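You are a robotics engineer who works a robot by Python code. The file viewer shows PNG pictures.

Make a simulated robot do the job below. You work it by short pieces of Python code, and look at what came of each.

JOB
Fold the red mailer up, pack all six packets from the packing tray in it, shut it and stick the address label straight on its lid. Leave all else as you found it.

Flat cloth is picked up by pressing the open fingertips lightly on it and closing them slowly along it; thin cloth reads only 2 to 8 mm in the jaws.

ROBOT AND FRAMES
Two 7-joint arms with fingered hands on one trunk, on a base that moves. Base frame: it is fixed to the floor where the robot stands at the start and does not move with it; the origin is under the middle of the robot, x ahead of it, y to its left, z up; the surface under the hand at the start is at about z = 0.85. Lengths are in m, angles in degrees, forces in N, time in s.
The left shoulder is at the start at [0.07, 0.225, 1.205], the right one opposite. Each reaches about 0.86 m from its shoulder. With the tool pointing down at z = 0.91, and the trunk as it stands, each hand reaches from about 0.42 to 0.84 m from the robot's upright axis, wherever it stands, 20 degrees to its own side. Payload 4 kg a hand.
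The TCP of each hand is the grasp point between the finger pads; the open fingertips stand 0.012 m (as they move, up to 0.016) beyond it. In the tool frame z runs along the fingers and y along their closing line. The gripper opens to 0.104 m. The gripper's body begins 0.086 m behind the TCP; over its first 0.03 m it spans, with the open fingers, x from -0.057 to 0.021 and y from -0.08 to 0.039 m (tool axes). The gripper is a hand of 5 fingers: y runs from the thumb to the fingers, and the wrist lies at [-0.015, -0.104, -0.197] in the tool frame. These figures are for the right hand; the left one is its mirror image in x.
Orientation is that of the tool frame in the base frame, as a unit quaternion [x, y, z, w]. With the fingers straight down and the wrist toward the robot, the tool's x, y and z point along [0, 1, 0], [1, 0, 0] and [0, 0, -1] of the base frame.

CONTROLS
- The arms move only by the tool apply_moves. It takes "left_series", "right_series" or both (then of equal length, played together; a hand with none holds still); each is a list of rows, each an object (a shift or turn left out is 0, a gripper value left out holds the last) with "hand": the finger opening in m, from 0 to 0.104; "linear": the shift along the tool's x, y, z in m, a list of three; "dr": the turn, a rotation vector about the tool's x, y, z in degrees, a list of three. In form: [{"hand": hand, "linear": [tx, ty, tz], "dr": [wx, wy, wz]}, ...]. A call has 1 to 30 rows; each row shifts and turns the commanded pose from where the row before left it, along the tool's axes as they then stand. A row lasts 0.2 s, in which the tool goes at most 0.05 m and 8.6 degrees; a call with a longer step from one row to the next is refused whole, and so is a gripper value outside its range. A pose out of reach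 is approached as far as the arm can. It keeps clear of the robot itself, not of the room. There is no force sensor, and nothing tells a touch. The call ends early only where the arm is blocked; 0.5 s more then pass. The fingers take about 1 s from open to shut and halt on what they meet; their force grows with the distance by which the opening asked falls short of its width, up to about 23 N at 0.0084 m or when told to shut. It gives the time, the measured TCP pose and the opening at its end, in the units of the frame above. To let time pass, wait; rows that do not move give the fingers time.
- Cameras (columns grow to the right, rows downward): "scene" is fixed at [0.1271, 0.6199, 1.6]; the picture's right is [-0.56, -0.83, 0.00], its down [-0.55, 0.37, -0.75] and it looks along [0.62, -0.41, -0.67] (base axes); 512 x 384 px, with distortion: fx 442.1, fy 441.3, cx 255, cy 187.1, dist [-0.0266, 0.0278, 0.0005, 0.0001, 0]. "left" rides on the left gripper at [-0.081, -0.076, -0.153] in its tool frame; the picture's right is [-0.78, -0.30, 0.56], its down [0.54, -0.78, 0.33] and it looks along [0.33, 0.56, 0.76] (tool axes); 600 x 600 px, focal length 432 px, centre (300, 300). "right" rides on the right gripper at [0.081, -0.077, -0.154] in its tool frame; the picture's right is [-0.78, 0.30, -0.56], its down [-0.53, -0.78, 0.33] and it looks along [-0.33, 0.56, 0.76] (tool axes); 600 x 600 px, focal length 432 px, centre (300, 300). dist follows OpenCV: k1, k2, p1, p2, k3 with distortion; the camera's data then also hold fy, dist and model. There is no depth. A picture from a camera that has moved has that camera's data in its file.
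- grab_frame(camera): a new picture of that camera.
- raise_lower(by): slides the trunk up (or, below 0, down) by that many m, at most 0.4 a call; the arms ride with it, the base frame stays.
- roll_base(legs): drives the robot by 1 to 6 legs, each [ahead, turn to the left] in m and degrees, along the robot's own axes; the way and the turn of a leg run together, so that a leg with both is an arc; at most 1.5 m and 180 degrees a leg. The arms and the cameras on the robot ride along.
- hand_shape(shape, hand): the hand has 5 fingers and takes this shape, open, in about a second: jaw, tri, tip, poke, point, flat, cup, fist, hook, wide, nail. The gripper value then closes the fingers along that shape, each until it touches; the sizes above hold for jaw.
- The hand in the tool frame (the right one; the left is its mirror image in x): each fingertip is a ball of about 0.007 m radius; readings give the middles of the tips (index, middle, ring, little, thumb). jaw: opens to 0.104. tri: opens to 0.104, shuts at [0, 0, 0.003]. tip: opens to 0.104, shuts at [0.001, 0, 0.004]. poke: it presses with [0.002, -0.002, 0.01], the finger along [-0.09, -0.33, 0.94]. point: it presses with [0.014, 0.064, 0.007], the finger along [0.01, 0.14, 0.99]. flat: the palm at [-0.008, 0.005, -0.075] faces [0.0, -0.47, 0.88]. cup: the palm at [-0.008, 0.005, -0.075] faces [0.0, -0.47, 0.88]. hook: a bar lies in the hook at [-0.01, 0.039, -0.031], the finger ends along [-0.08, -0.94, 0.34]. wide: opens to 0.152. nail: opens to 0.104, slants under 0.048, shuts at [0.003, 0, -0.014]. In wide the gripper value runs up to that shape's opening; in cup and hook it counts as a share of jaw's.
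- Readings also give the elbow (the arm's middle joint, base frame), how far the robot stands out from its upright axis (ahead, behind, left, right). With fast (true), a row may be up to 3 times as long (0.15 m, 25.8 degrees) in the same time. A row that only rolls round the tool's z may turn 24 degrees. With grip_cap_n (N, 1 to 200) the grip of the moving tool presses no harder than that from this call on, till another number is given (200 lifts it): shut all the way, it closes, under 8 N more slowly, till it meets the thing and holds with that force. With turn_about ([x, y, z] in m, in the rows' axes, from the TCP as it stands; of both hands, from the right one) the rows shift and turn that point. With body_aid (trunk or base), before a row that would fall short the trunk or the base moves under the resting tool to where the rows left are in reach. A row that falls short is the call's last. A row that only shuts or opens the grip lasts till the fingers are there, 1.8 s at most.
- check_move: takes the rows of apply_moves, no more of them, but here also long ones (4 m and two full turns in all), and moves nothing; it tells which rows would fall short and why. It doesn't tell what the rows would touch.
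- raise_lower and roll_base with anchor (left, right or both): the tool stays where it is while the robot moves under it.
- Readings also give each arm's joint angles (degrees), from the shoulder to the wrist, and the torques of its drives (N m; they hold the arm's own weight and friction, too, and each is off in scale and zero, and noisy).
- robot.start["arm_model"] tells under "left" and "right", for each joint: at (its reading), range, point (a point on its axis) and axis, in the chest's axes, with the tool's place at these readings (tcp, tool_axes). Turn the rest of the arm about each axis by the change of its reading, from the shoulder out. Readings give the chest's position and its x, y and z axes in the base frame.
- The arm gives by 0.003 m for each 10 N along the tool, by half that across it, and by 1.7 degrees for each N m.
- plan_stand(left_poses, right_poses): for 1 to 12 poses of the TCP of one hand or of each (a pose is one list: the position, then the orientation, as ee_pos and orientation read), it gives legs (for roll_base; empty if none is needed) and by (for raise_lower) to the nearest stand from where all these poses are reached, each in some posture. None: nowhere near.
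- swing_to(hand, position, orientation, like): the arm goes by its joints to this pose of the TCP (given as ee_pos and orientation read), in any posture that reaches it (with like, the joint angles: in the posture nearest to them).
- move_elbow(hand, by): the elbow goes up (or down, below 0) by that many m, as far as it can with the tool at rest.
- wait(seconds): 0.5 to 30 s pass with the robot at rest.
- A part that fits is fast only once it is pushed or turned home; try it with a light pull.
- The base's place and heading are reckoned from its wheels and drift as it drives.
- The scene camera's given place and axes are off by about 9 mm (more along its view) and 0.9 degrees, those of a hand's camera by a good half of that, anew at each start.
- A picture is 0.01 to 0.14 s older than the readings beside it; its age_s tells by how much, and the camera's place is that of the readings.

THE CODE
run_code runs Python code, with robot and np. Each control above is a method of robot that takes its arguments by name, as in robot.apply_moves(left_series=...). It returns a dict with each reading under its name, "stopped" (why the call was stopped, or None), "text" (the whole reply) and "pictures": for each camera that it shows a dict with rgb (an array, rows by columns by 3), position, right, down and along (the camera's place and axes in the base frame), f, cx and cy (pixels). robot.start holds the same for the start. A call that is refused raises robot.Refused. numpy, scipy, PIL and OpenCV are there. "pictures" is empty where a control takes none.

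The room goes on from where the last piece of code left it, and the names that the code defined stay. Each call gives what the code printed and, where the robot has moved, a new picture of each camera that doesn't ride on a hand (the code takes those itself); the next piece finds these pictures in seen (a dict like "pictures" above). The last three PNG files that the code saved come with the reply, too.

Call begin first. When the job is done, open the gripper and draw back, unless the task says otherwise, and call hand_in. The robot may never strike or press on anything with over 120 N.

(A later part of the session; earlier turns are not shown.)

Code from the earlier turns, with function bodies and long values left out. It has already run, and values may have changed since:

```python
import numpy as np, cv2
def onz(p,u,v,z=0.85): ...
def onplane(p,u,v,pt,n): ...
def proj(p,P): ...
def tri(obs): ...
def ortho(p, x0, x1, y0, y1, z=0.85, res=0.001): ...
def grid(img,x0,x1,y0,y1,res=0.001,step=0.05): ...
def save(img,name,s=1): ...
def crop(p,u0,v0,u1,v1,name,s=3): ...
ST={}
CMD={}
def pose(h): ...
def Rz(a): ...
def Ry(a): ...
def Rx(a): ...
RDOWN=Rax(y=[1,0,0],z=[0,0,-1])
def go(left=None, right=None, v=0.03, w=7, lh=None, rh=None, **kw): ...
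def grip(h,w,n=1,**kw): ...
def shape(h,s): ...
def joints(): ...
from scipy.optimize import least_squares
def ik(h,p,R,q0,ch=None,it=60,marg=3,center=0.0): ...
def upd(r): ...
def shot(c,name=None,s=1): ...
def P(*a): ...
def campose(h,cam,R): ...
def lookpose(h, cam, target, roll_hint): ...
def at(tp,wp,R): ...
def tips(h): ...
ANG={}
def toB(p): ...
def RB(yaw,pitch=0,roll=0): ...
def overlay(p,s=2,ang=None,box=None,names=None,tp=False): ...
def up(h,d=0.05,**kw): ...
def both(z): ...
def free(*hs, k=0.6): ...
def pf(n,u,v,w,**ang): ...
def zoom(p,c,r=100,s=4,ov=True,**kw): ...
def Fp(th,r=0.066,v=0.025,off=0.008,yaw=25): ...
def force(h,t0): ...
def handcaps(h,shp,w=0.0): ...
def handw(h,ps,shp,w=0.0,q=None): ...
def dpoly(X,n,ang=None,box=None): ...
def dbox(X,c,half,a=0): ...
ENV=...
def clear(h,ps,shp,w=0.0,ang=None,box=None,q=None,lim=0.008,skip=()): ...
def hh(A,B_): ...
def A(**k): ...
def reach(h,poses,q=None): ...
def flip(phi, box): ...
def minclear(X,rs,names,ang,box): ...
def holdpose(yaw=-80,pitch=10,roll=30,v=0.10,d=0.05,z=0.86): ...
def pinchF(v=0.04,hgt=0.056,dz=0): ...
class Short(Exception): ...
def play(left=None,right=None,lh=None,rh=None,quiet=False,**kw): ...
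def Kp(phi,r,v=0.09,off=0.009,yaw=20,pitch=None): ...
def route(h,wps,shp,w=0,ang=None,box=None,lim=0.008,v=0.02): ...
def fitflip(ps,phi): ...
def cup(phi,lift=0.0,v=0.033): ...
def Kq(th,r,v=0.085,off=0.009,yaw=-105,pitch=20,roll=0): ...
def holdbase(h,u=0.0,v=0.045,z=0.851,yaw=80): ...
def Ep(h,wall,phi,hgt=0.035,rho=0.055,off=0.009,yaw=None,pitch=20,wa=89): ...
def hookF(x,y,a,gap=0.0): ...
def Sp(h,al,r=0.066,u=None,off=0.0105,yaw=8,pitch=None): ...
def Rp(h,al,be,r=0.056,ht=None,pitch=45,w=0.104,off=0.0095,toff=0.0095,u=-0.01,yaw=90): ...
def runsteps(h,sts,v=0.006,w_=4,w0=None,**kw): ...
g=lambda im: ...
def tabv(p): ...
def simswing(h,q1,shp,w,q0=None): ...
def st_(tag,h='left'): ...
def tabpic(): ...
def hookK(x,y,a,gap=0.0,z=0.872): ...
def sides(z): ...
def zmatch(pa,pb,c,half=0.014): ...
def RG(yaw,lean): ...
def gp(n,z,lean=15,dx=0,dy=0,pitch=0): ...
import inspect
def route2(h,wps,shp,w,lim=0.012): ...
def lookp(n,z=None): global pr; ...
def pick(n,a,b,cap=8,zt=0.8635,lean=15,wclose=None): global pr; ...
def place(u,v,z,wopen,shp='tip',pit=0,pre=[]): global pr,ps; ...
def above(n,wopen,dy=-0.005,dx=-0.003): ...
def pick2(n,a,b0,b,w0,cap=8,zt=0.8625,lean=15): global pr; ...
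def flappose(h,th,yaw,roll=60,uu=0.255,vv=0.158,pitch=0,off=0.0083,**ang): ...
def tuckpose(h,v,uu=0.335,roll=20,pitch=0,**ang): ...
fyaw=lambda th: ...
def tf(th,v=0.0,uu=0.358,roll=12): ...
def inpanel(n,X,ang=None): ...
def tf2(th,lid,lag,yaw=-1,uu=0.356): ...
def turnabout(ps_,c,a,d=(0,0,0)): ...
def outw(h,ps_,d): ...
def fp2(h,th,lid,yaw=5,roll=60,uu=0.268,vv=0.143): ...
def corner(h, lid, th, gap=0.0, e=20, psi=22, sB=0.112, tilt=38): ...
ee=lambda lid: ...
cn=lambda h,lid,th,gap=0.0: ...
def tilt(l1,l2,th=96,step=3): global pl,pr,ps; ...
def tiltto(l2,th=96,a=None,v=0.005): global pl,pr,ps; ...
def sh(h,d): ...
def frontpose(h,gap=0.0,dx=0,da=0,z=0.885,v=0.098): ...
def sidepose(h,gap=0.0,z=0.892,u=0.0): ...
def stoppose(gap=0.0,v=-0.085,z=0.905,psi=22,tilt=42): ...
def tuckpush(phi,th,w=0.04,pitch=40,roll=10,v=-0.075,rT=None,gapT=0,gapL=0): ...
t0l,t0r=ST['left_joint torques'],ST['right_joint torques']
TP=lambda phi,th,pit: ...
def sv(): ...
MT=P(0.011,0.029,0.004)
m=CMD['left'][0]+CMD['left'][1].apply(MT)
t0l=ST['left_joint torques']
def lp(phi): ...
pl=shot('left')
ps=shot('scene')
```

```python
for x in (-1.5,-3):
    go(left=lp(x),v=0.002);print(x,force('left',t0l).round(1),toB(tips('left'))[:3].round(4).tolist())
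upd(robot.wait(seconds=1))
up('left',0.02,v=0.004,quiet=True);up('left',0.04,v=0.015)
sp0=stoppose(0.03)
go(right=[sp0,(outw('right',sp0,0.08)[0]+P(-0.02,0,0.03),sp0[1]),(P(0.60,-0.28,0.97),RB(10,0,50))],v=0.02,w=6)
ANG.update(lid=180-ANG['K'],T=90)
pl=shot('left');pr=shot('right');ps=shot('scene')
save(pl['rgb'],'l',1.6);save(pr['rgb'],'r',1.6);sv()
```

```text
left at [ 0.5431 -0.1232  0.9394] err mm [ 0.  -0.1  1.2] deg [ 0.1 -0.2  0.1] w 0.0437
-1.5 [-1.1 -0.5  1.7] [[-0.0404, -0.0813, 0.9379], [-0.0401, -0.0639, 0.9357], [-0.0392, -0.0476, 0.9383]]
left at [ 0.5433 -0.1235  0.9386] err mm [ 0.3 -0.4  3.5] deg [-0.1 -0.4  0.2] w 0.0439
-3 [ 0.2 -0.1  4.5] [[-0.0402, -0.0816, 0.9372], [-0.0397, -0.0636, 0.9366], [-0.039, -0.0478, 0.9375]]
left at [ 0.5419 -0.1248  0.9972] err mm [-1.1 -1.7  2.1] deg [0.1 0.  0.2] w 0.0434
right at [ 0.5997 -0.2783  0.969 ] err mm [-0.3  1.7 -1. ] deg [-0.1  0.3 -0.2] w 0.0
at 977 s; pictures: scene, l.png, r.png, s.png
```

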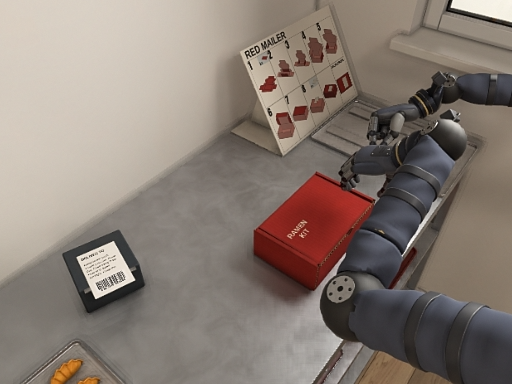

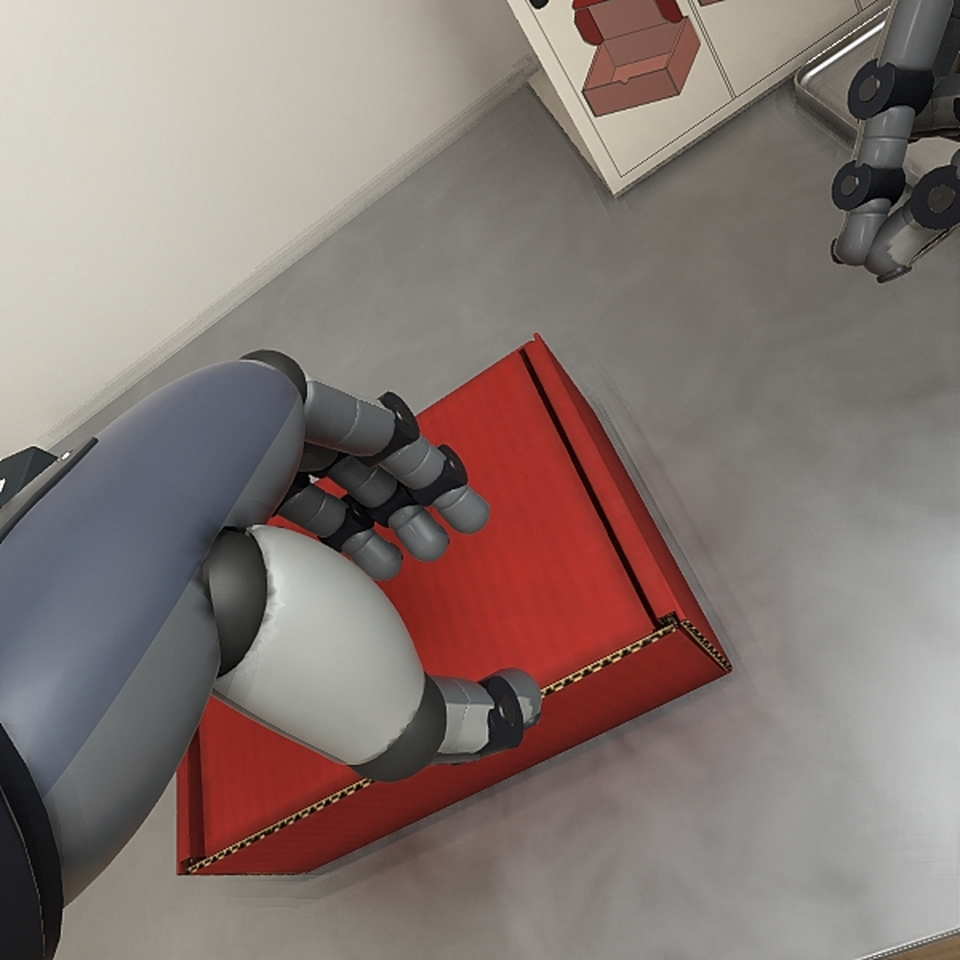

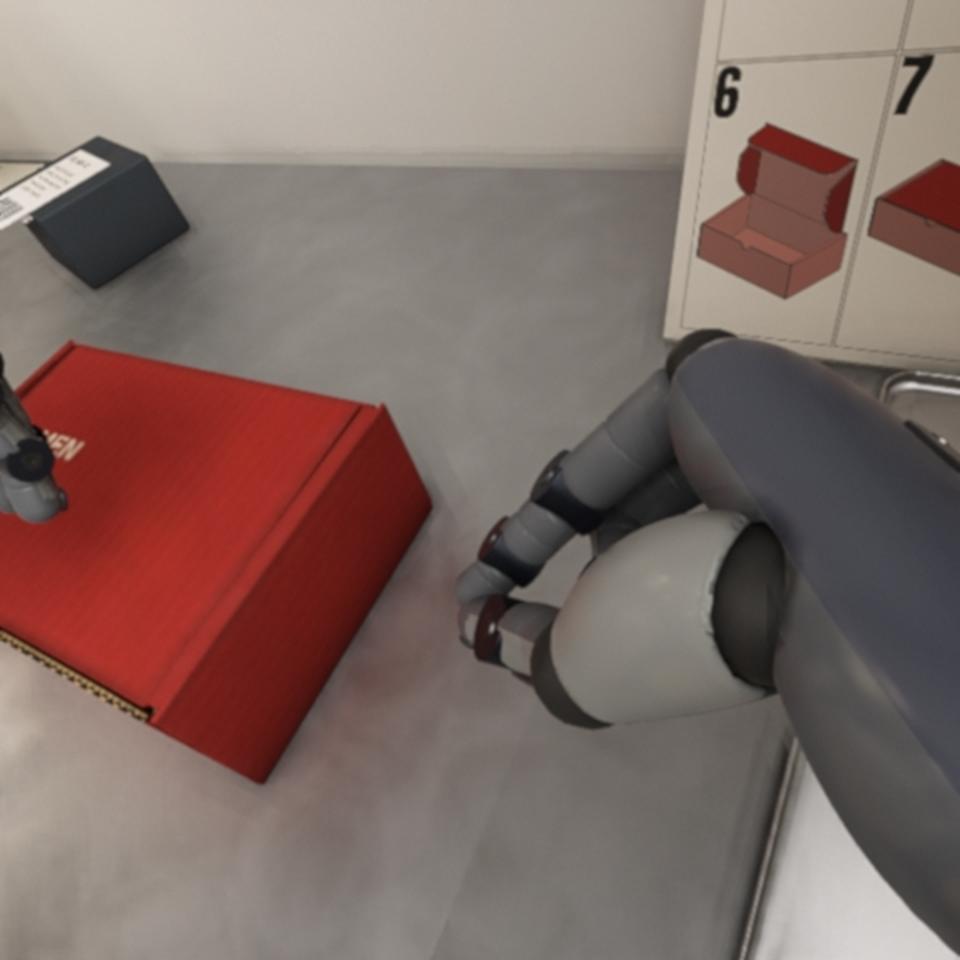

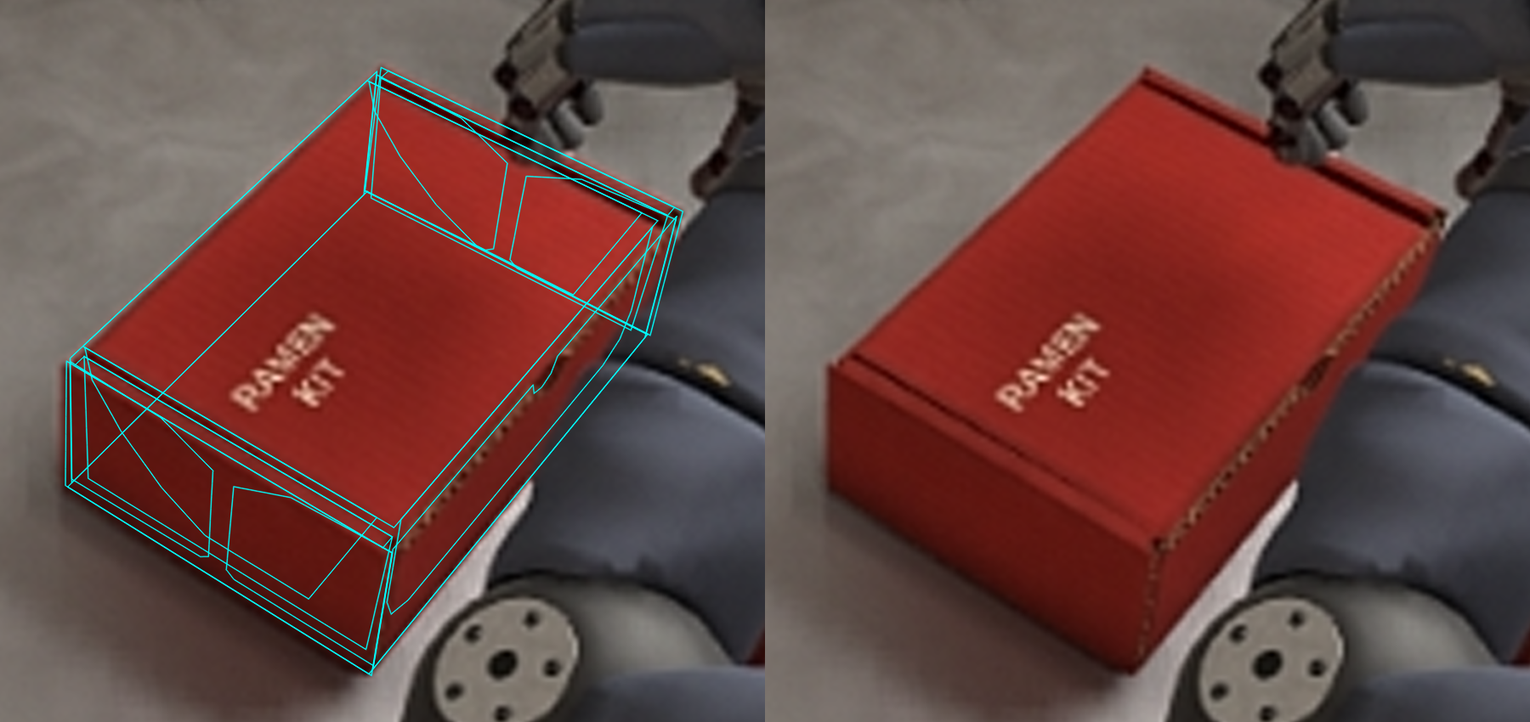

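```python
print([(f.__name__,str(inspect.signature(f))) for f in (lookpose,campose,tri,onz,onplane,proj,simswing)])
lidshut_ps=ps
wl=[(P(0.56,0.0,1.05),RB(0,5,-10)),(P(0.66,0.25,1.04),RB(0,10,-10)),(P(0.73,0.36,1.0),RB(-5,15,-5))]
route2('left',wl,'jaw',0.044)
go(left=wl,v=0.035,w=7);joints()
L1=shot('left','l1',1.8)
go(left=(P(0.69,0.38,0.95),RB(-15,45,-10)),v=0.025,w=6)
L2=shot('left','l2',1.8)
```

```text
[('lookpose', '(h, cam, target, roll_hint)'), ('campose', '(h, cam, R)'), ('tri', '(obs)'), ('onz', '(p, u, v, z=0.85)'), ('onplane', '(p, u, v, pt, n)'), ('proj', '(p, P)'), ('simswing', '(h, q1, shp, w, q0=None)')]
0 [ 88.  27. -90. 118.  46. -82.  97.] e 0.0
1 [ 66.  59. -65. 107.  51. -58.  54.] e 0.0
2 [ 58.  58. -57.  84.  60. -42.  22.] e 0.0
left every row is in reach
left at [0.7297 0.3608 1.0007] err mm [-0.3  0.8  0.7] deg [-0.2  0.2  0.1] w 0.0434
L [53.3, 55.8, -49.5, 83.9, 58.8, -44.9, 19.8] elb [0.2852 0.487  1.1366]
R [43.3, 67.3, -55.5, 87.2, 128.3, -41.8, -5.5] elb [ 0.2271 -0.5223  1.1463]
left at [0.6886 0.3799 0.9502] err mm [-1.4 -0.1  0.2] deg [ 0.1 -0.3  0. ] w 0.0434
at 982 s; pictures: scene, l1.png, l2.png
```

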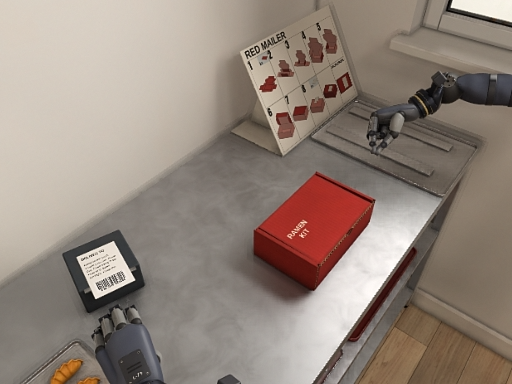

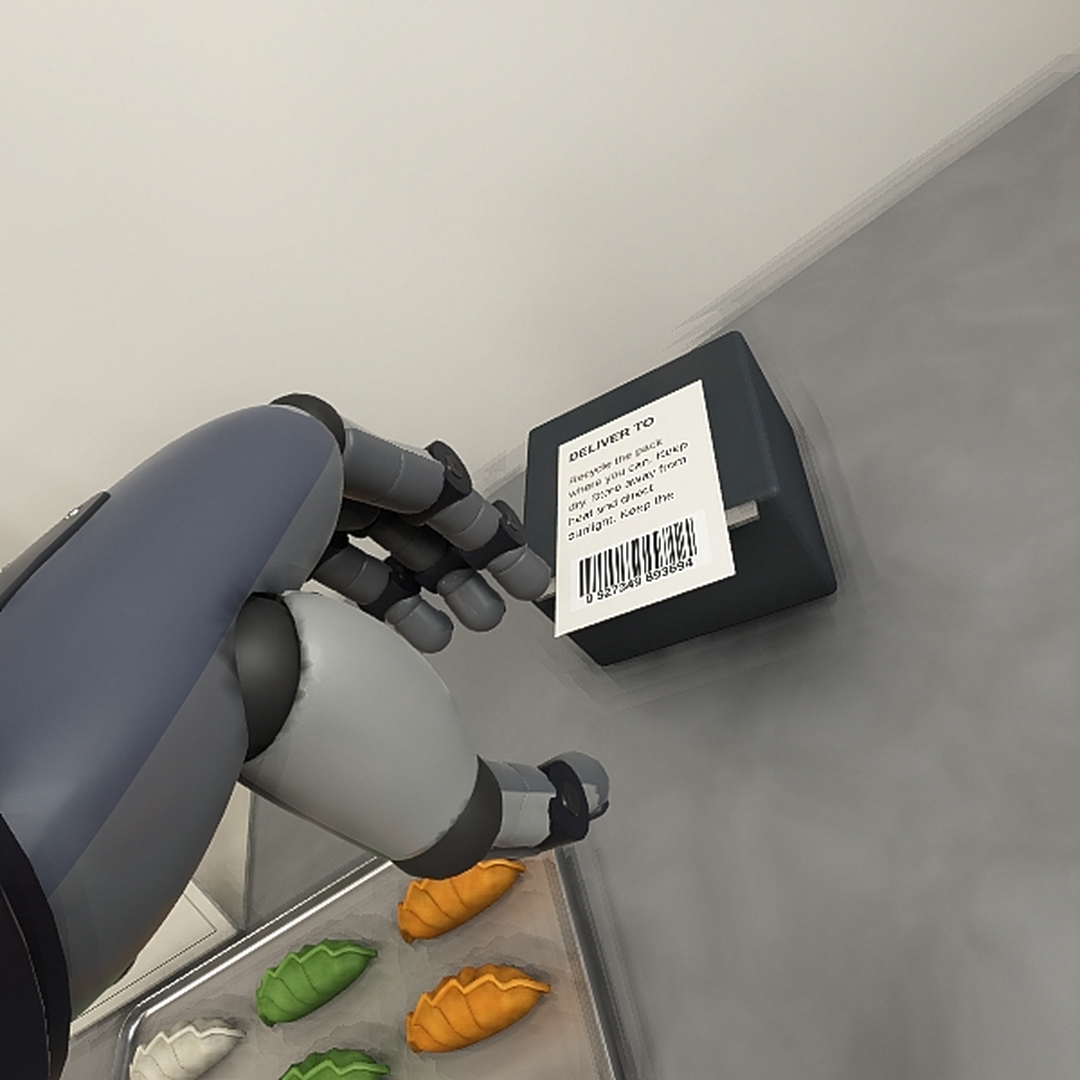

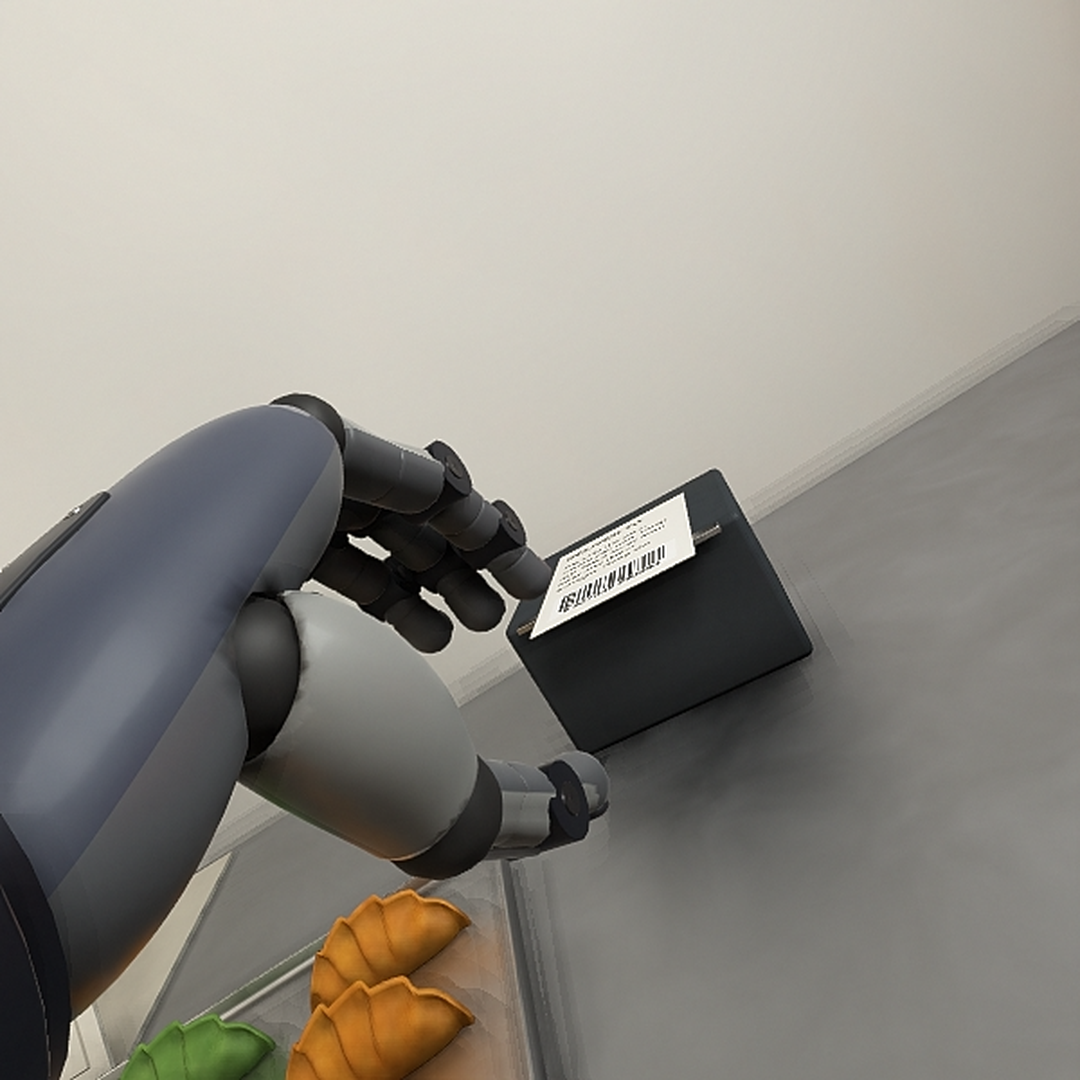

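```python
S=1.8
def px(x,y): return ((x+0.5)/S-0.5,(y+0.5)/S-0.5)
def tri2(obs):
    f=lambda X:np.ravel([proj(p,X)[0]-np.array(uv) for p,uv in obs])
    o=least_squares(f,[0.85,0.3,0.92]);return o.x,np.round(o.fun,1)
pts={'FL':((560,446),(559,557)),'FR':((701,380),(684,493)),'NR':((735,575),(696,555)),'NL':((555,637),(530,639)),'dFR':((738,332),(716,469)),'dNR':((779,494),(742,514)),'dbNR':((837,592),(813,654)),'dbNL':((603,665),(587,753)),'bar':((758,516),(720,531))}
LB={}
for k,(a,b) in pts.items():
    LB[k],r_=tri2([(L1,px(*a)),(L2,px(*b))]);print(k,LB[k].round(4),r_)
print('w',np.linalg.norm(LB['NL']-LB['NR']),np.linalg.norm(LB['FL']-LB['FR']),'l',np.linalg.norm(LB['NL']-LB['FL']),np.linalg.norm(LB['NR']-LB['FR']))
ps=shot('scene');im=cv2.resize(ps['rgb'],None,fx=8,fy=8,interpolation=cv2.INTER_CUBIC)
for k in LB:
    u=(proj(ps,LB[k])[0]+0.5)*8-0.5;cv2.circle(im,(int(u[0]),int(u[1])),4,(255,0,0),-1)
save(im[1750:2600,400:1300],'s')
```

```text
FL [0.917  0.3417 0.9268] [-0.  0.  0. -0.]
FR [0.8947 0.2698 0.9254] [ 0.7 -0.1 -0.8  0.2]
NR [0.7866 0.3052 0.9253] [ 0.9 -0.2 -0.9  0.2]
NL [0.8106 0.3774 0.9253] [ 0.6 -0.1 -0.6  0.1]
dFR [0.911  0.2431 0.9238] [ 0.4 -0.1 -0.5  0.1]
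dNR [0.8097 0.275  0.9231] [ 1.6 -0.3 -1.8  0.5]
dbNR [0.8126 0.2755 0.8509] [ 0.7 -0.1 -0.7  0.2]
dbNL [0.8474 0.3842 0.8532] [ 1.3 -0.3 -1.3  0.2]
bar [0.8074 0.2864 0.9223] [ 0.6 -0.1 -0.6  0.2]
w 0.07604329535317672 0.07532880673634428 l 0.11224109662372098 0.11371218788782816
at 982 s; pictures: s.png
```

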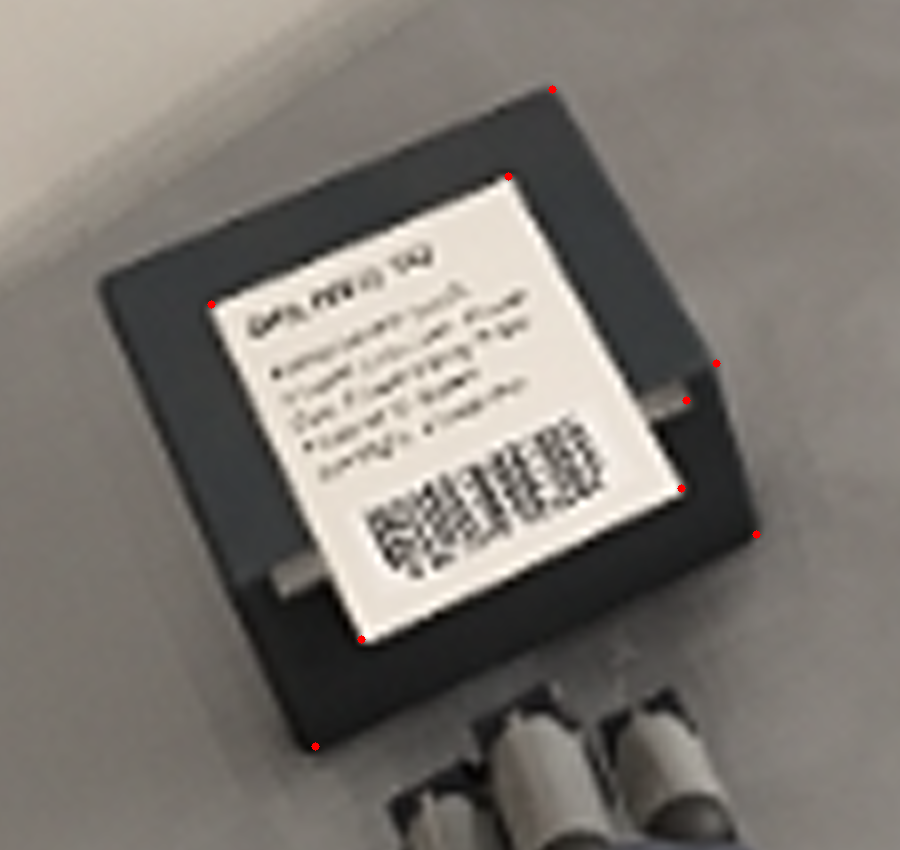

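```python
print(np.round(ST['right_fingertips'],4))
go(left=[(P(0.66,0.38,1.04),RB(-10,10,-5)),(P(0.58,0.40,1.06),RB(45,-5,0))],v=0.03,w=7)
L3=shot('left')
ims=[grid(ortho(p,0.43,0.98,0.2,0.62,0.86,0.0008),0.43,0.98,0.2,0.62,0.0008,0.05) for p in (L3,L1,ps)]
save(np.hstack(ims),'o')
```

```text
[[ 0.0017  0.0022  0.0031]
 [-0.01   -0.0019 -0.0589]
 [-0.0251 -0.0039 -0.0651]
 [-0.037  -0.0051 -0.07  ]
 [-0.0014 -0.0051  0.0019]]
left at [0.5802 0.3981 1.0611] err mm [ 0.2 -1.9  1.1] deg [-0.1 -0.2  0.4] w 0.0434
at 986 s; pictures: scene, o.png
```

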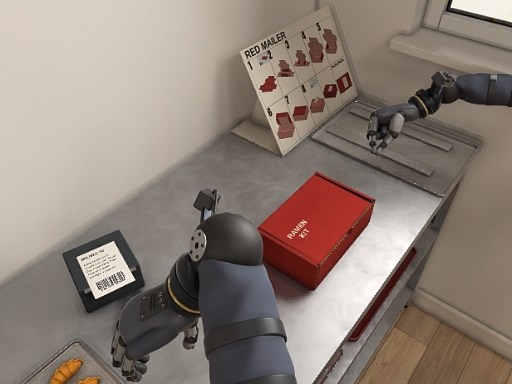

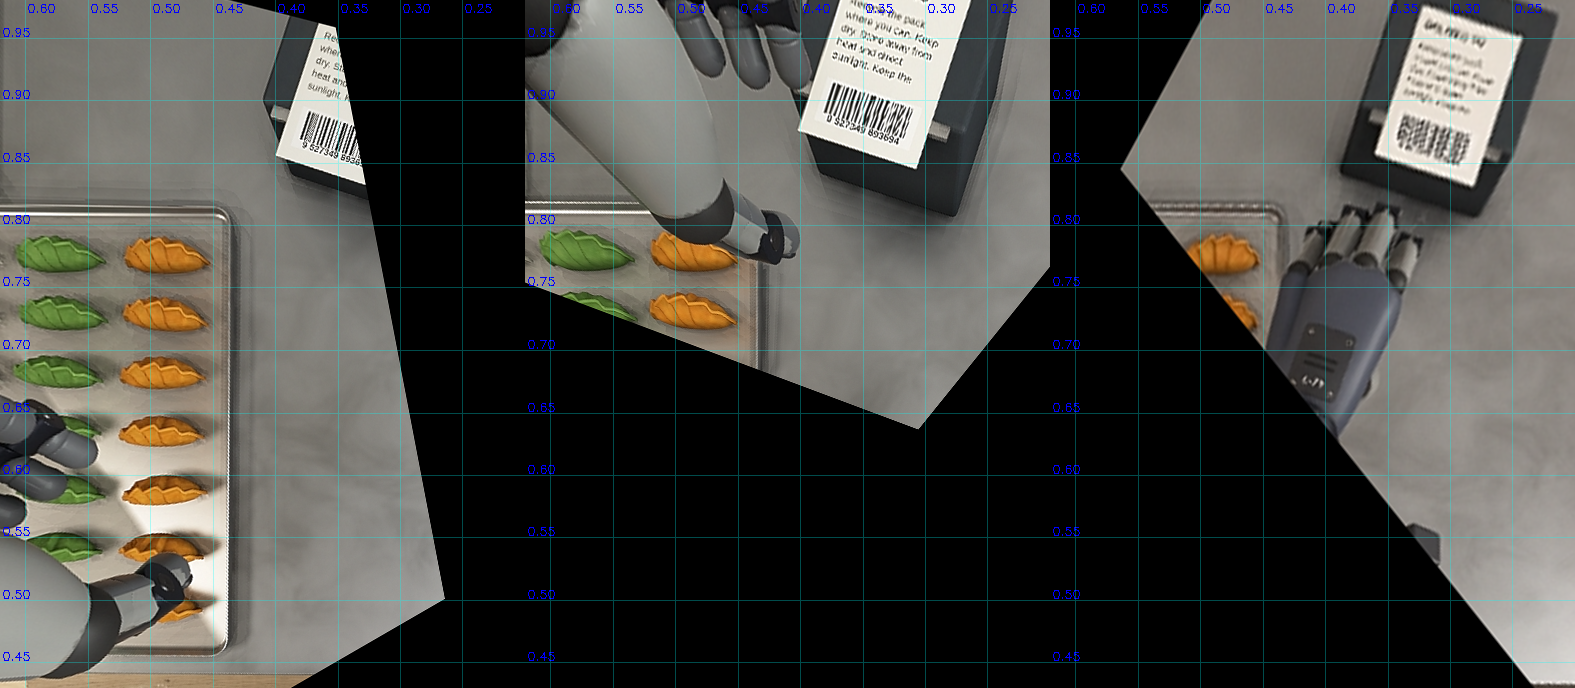

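```python
ENV['dtray']=((0.635,0.66,0.857),(0.18,0.223,0.009),0);ENV['dump']=((0.635,0.66,0.865),(0.165,0.205,0.019),0)
LA=-18.3;Ld=Rz(LA).apply([1,0,0]);LN=(LB['NL']+LB['NR'])/2;LN[2]=0.9253
ENV['disp']=(tuple(LN+Ld*0.086-P(0,0,0.0385)),(0.054,0.059,0.037),LA);ENV['bar']=(tuple(LN+Ld*0.029-P(0,0,0.003)),(0.004,0.05,0.002),LA)
def lg(al,back=0.0,dz=0.0,depth=0.013,yaw=LA):
    return at((0,0,0.003),LN+Ld*(depth-back)+P(0,0,dz),Rz(yaw)*Ry(-(90-al))*RDOWN)
for al in (22,25,28,31):
    for back in (0.05,0):
        ps_=lg(al,back)
        for q0 in ([20,30,-30,70,0,-30,60],[50,50,-70,70,0,-30,90]):
            q,e,pts=ik('left',*ps_,q0,center=0.2)
            print(al,back,np.round(q),round(e,4),'elb',pts[3].round(2),clear('left',ps_,'tri',0.03,q=q,lim=0.025))
```

```text
22 0.05 [ 25.  26.  -6.  53. -22.  39.  50.] 0.0 elb [0.26 0.37 0.98] wrist/dump:-17 forearm/dump:-14 cuff/dump:-8 wrist/dtray:-5 forearm/dtray:-3 cuff/dtray:4 wrist/table:11
22 0.05 [ 26.  15.  18.  53. -56.  47.  64.] 0.0 elb [0.28 0.32 0.96] wrist/dump:-17 forearm/dump:-14 cuff/dump:-8 wrist/dtray:-5 forearm/dtray:-3 cuff/dtray:4 wrist/table:11
22 0 [ 37.  22. -10.  36. -22.  44.  46.] 0.0 elb [0.32 0.35 1.01] wrist/dump:-4 wrist/dtray:-2 forearm/dump:-2 forearm/dtray:0 cuff/dump:5 cuff/dtray:7 wrist/table:11
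22 0 [ 38.  13.  18.  36. -56.  50.  56.] 0.0 elb [0.33 0.31 1.  ] wrist/dump:-4 wrist/dtray:-2 forearm/dump:-2 forearm/dtray:0 cuff/dump:5 cuff/dtray:7 wrist/table:11
25 0.05 [ 25.  29. -10.  56. -20.  34.  52.] 0.0 elb [0.26 0.38 0.99] wrist/dump:-7 forearm/dump:-4 cuff/dump:2 wrist/dtray:7 forearm/dtray:9 cuff/dtray:16 wrist/table:23
25 0.05 [ 25.  16.  14.  56. -58.  43.  68.] 0.0 elb [0.27 0.32 0.96] wrist/dump:-7 forearm/dump:-4 cuff/dump:2 wrist/dtray:7 forearm/dtray:9 cuff/dtray:16 wrist/table:23
25 0 [ 36.  24. -14.  40. -20.  39.  48.] 0.0 elb [0.31 0.36 1.01] wrist/dump:3 forearm/dump:5 wrist/dtray:9 forearm/dtray:11 cuff/dump:12 middletip/bar:13 indextip/bar:13
25 0 [ 36.  15.  14.  40. -57.  45.  60.] 0.0 elb [0.32 0.32 1.  ] wrist/dump:3 forearm/dump:5 wrist/dtray:9 forearm/dtray:11 cuff/dump:12 middletip/bar:13 indextip/bar:13
28 0.05 [ 25.  32. -15.  59. -17.  30.  53.] 0.0 elb [0.25 0.4  0.99] wrist/dump:4 forearm/dump:6 cuff/dump:13 wrist/dtray:18 forearm/dtray:21
28 0.05 [ 24.  19.  10.  59. -59.  39.  73.] 0.0 elb [0.26 0.34 0.96] wrist/dump:4 forearm/dump:6 cuff/dump:13 wrist/dtray:18 forearm/dtray:21
28 0 [ 36.  27. -20.  44. -17.  34.  50.] 0.0 elb [0.31 0.37 1.01] wrist/dump:11 middletip/bar:13 indextip/bar:13 forearm/dump:14 middletip/disp:15 indextip/disp:15 thumbtip/bar:20
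28 0 [ 35.  17.   9.  44. -57.  41.  65.] 0.0 elb [0.31 0.32 0.99] wrist/dump:11 middletip/bar:13 indextip/bar:13 forearm/dump:14 middletip/disp:15 indextip/disp:15 thumbtip/bar:20
31 0.05 [ 25.  36. -20.  61. -14.  25.  54.] 0.0 elb [0.25 0.41 1.  ] wrist/dump:15 forearm/dump:17 cuff/dump:24
31 0.05 [ 23.  22.   5.  61. -59.  34.  78.] 0.0 elb [0.26 0.35 0.97] wrist/dump:15 forearm/dump:17 cuff/dump:24
31 0 [ 36.  30. -26.  47. -13.  29.  51.] 0.0 elb [0.3  0.39 1.02] indextip/bar:12 middletip/bar:12 indextip/disp:14 middletip/disp:14 thumbtip/bar:20 wrist/dump:21 forearm/dump:24
31 0 [ 34.  19.   3.  47. -56.  36.  70.] 0.0 elb [0.31 0.34 0.99] indextip/bar:12 middletip/bar:12 indextip/disp:14 middletip/disp:14 thumbtip/bar:20 wrist/dump:21 forearm/dump:24
at 986 s; pictures: none, as the robot has not moved
```

```python
def lg(al=28,back=0.0,dz=0.0,depth=0.013,yaw=LA,roll=12):
    return at((0,0,0.003),LN+Ld*(depth-back)+P(0,0,dz),Rz(yaw)*Ry(-(90-al))*Rx(roll)*RDOWN)
shape('left','tri');grip('left',0.03,grip_cap_n=8)
print(np.round(ST['left_fingertips'],4))
wl=[(P(0.66,0.33,1.06),RB(-10,25,5)),lg(35,0.07,0.07),lg(28,0.05,0.03),lg(28,0.04,0.0)]
route2('left',wl+[lg()],'tri',0.03,lim=0.022)
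go(left=wl[:3],v=0.025,w=6);free('left');go(left=wl[3],v=0.01);joints()
print(clear('left',pose('left'),'tri',0.03,q=ST['left_joint angles'],lim=0.04))
pl=shot('left','l',1.8);ps=shot('scene');crop(ps,0,200,260,384,'s',4)
```

```text
left width 0.0285 None
[[-0.009   0.0197  0.004 ]
 [ 0.0092  0.0217  0.0036]
 [ 0.0252 -0.0071 -0.0564]
 [ 0.0359 -0.0081 -0.0626]
 [ 0.     -0.0215  0.0033]]
0 [ 59.  71. -61. 112.  37. -44.  46.] e 0.0
1 [ 20.  44. -20.  87. -26.  -3.  66.] e 0.0
2 [ 19.  26.  -4.  73. -31.  15.  53.] e 0.0
3 [ 21.  22.  -3.  65. -30.  20.  46.] e 0.0
  seg 4 [0.789 0.344 0.927] indextip/bar:20
  seg 4 [0.808 0.337 0.927] indextip/bar:12 indextip/disp:14 middletip/bar:14 middletip/disp:16 thumbtip/bar:20
4 [ 29.  19.  -5.  55. -27.  22.  41.] e 0.0
left every row is in reach
left at [0.7589 0.3527 0.958 ] err mm [-1.9 -0.5  1.3] deg [-0.1  0.2 -0.1] w 0.03
left at [0.7708 0.3499 0.9272] err mm [ 0.5 -0.1  0.5] deg [-0.2  0.1 -0.2] w 0.03
L [21.1, 18.2, 3.5, 64.6, -43.7, 22.8, 54.9] elb [0.2484 0.3306 0.9571]
R [43.3, 67.2, -55.5, 87.1, 128.3, -41.8, -5.5] elb [ 0.2274 -0.5216  1.1469]
wrist/dump:31 wrist/dtray:31 forearm/dump:34 forearm/dtray:34 wrist/table:35 indextip/bar:37 forearm/table:37
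at 995 s; pictures: scene, l.png, s.png
```

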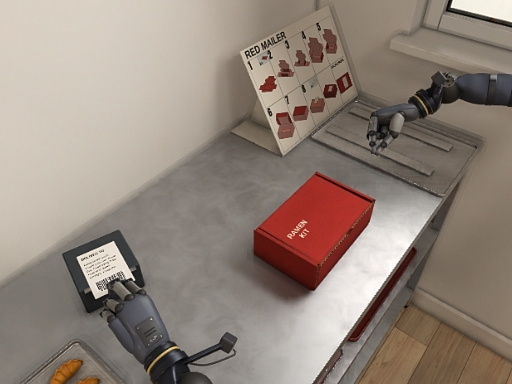

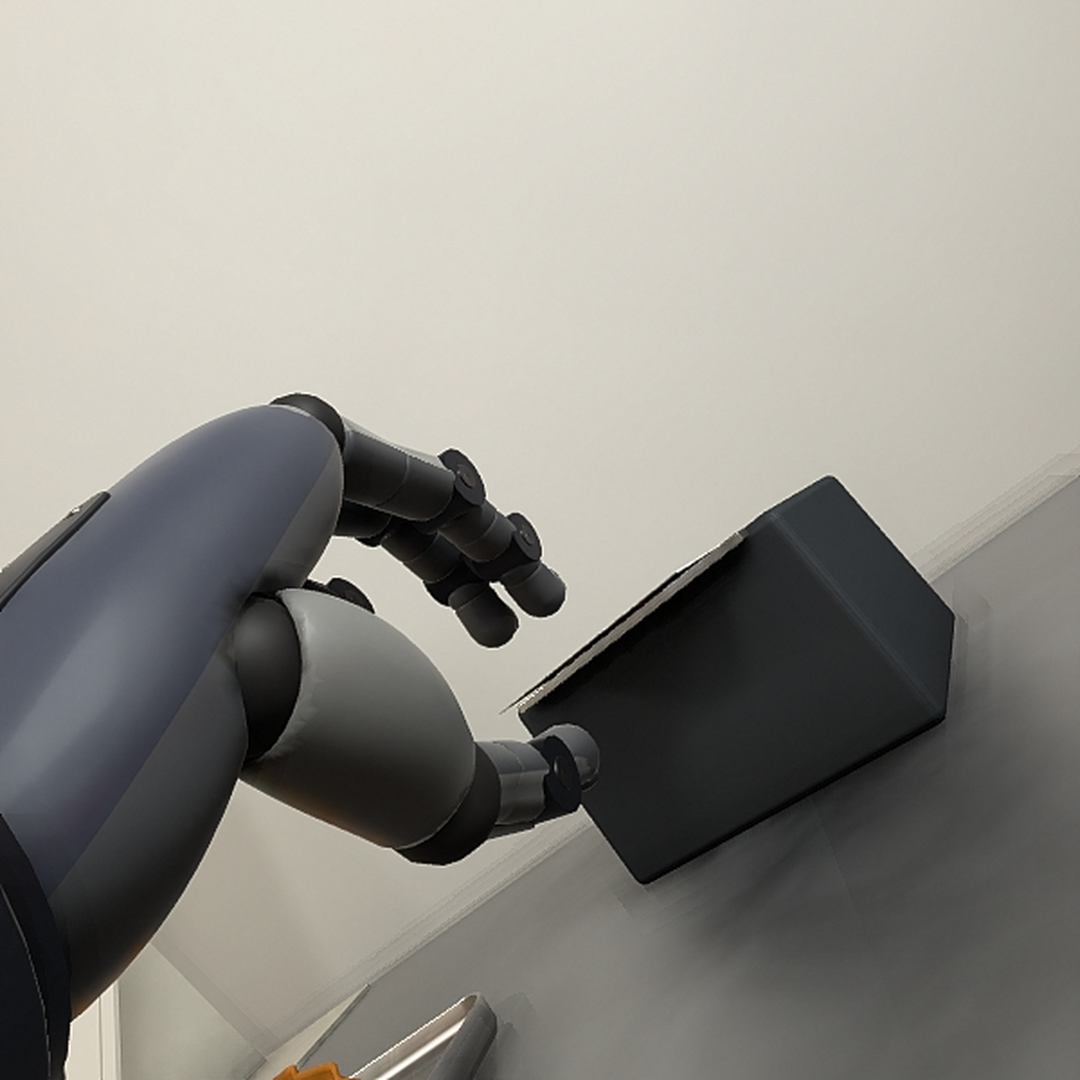

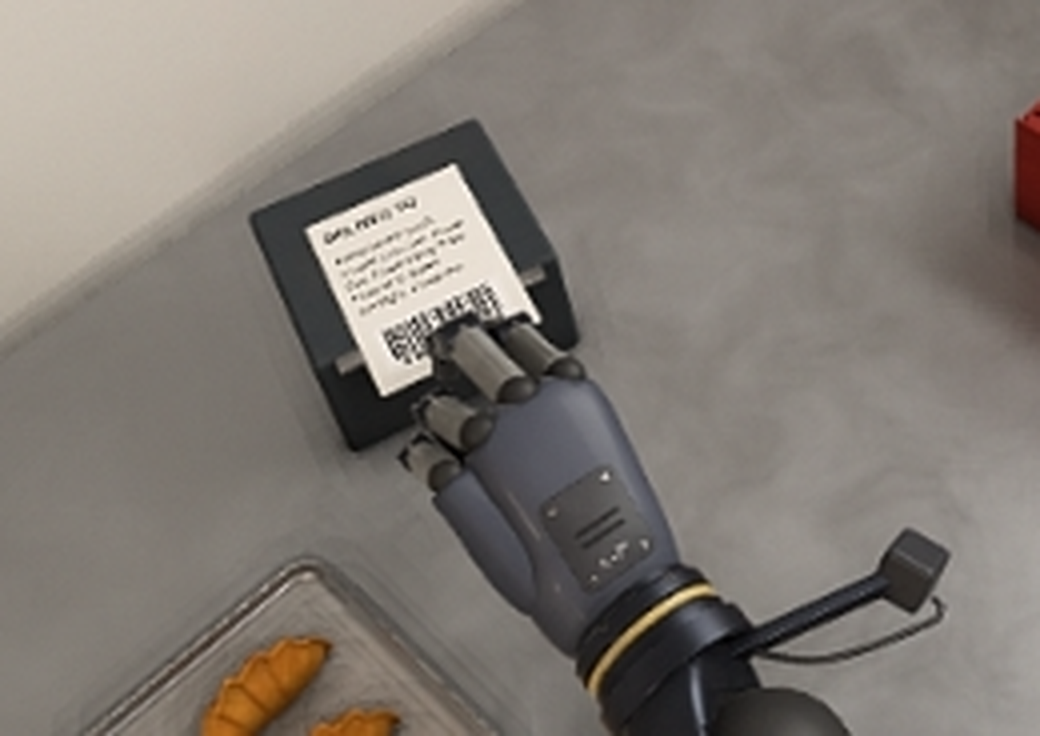

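```python
go(left=lg(),v=0.008)
def inlab(X): return Rz(-LA).apply(np.array(X)-LN)
print(inlab(tips('left')).round(4))
def labov(p,C,s=4):
    im=cv2.resize(p['rgb'],None,fx=s,fy=s,interpolation=cv2.INTER_CUBIC)
    for c in C:
        u=(proj(p,c)[0]+0.5)*s-0.5;cv2.circle(im,(int(u[0]),int(u[1])),5,(255,0,0),1)
    return im
pl=shot('left');save(labov(pl,[LB[k] for k in ('FL','FR','NR','NL')])[900:2000,800:2000],'l')
```

```text
left at [0.8103 0.3371 0.928 ] err mm [ 2.  -0.4  1.3] deg [-0.2  0.1 -0.2] w 0.03
[[ 0.0277 -0.0086  0.0192]
 [ 0.0241  0.0094  0.0211]
 [-0.0437  0.013   0.0253]
 [-0.0517  0.0227  0.028 ]
 [ 0.0047  0.0007 -0.0196]]
at 997 s; pictures: scene, l.png
```

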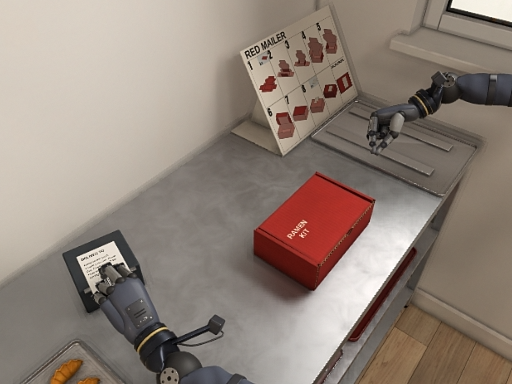

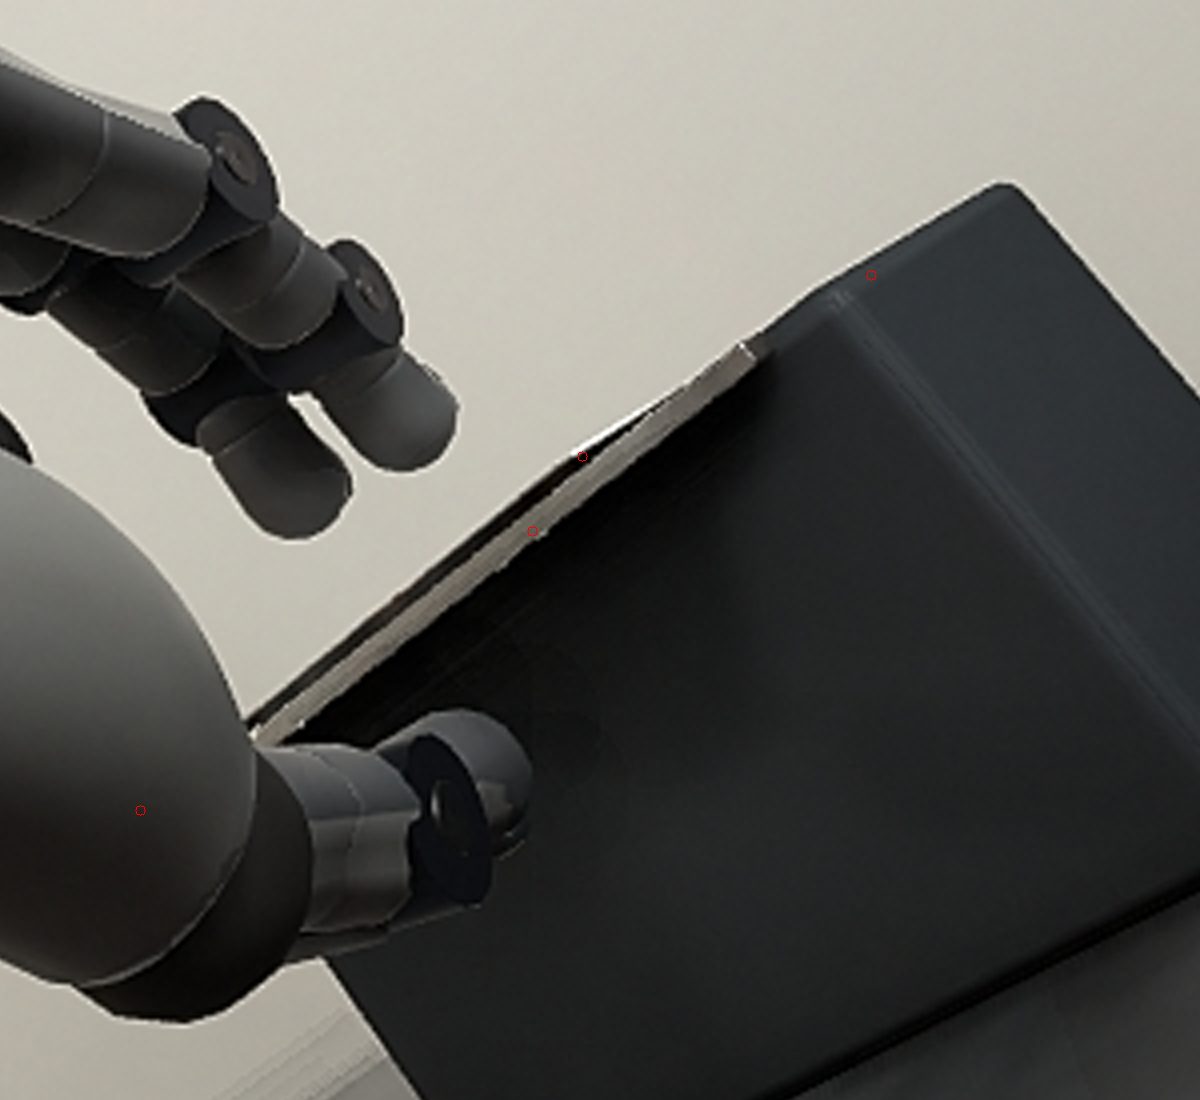

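```python
t0l=ST['left_joint torques']
upd(robot.apply_moves(left_series=[{'hand':0.02},{'hand':0.012},{'hand':0.006}],grip_cap_n=8))
print(inlab(tips('left'))[[0,1,4]].round(4))
grip('left',0.0,n=2,grip_cap_n=7)
print(inlab(tips('left'))[[0,1,4]].round(4),force('left',t0l).round(1))
pl=shot('left');save(labov(pl,[LB[k] for k in ('FL','FR','NR','NL')])[900:2000,800:2000],'l',0.8)
ps=shot('scene');save(labov(ps,[LB[k] for k in ('FL','FR','NR','NL')],8)[1750:2800,400:1500],'s',0.8)
```

```text
[[ 0.0221 -0.0081  0.0087]
 [ 0.019   0.009   0.0104]
 [ 0.0104 -0.0006 -0.0085]]
left width 0.0 None
[[ 0.0167 -0.0087  0.0074]
 [ 0.0148  0.0063  0.0082]
 [ 0.0084 -0.0013 -0.0047]] [-1.1  0.7  2. ]
at 1000 s; pictures: scene, l.png, s.png
```

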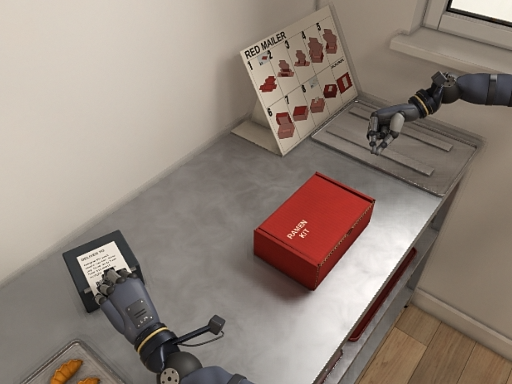

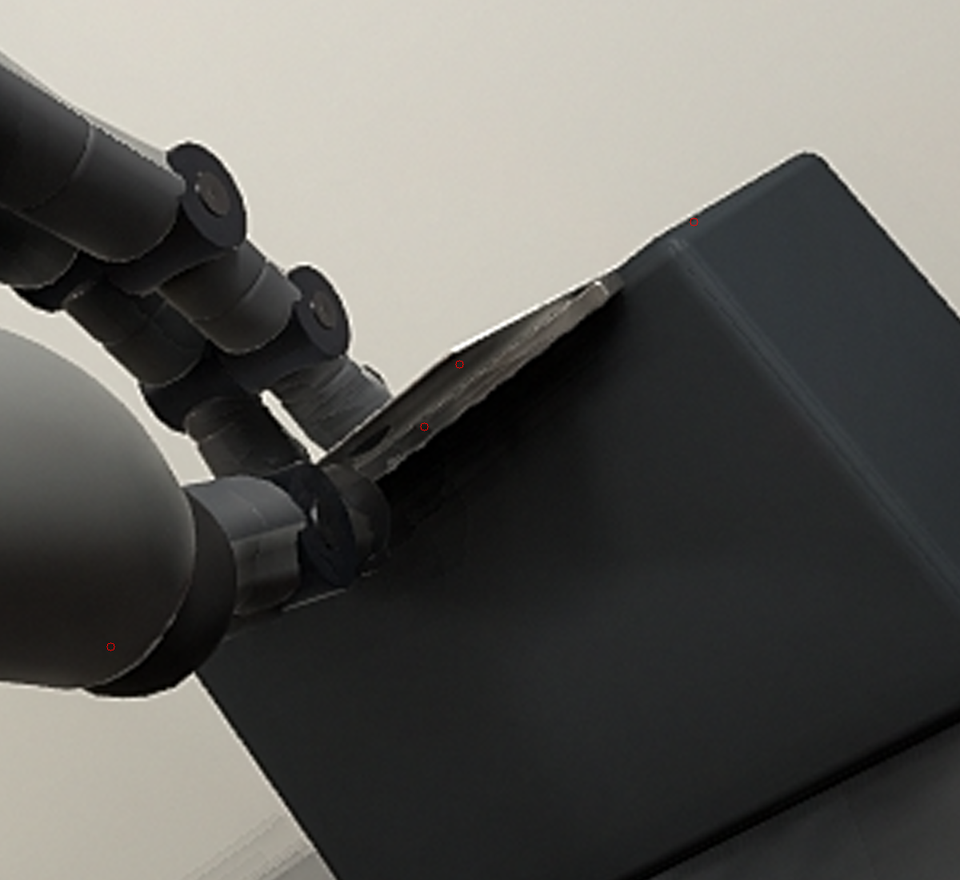

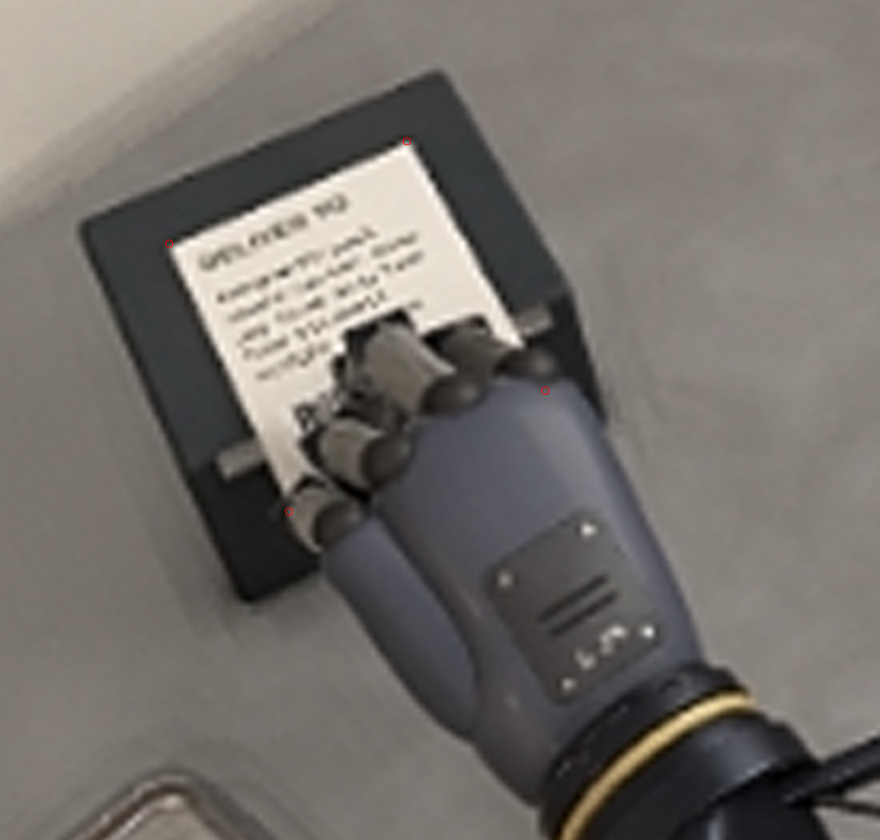

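```python
go(left=lg(28,-0.002,0.02),v=0.003)
print(inlab(tips('left'))[[0,1,4]].round(4),force('left',t0l).round(1))
pl=shot('left');save(labov(pl,[LB[k] for k in LB])[900:2200,800:2200],'l',0.7)
ps=shot('scene');save(labov(ps,[LB[k] for k in LB],8)[1750:2800,400:1500],'s',0.8)
```

```text
left at [0.8102 0.3365 0.9467] err mm [ 0.  -0.4  0. ] deg [-0.1  0.1 -0.2] w 0.0
[[ 0.0208 -0.0077  0.0243]
 [ 0.0175  0.0082  0.0259]
 [ 0.0123  0.0002  0.0156]] [-0.2 -0.2  0.1]
at 1002 s; pictures: scene, l.png, s.png
```

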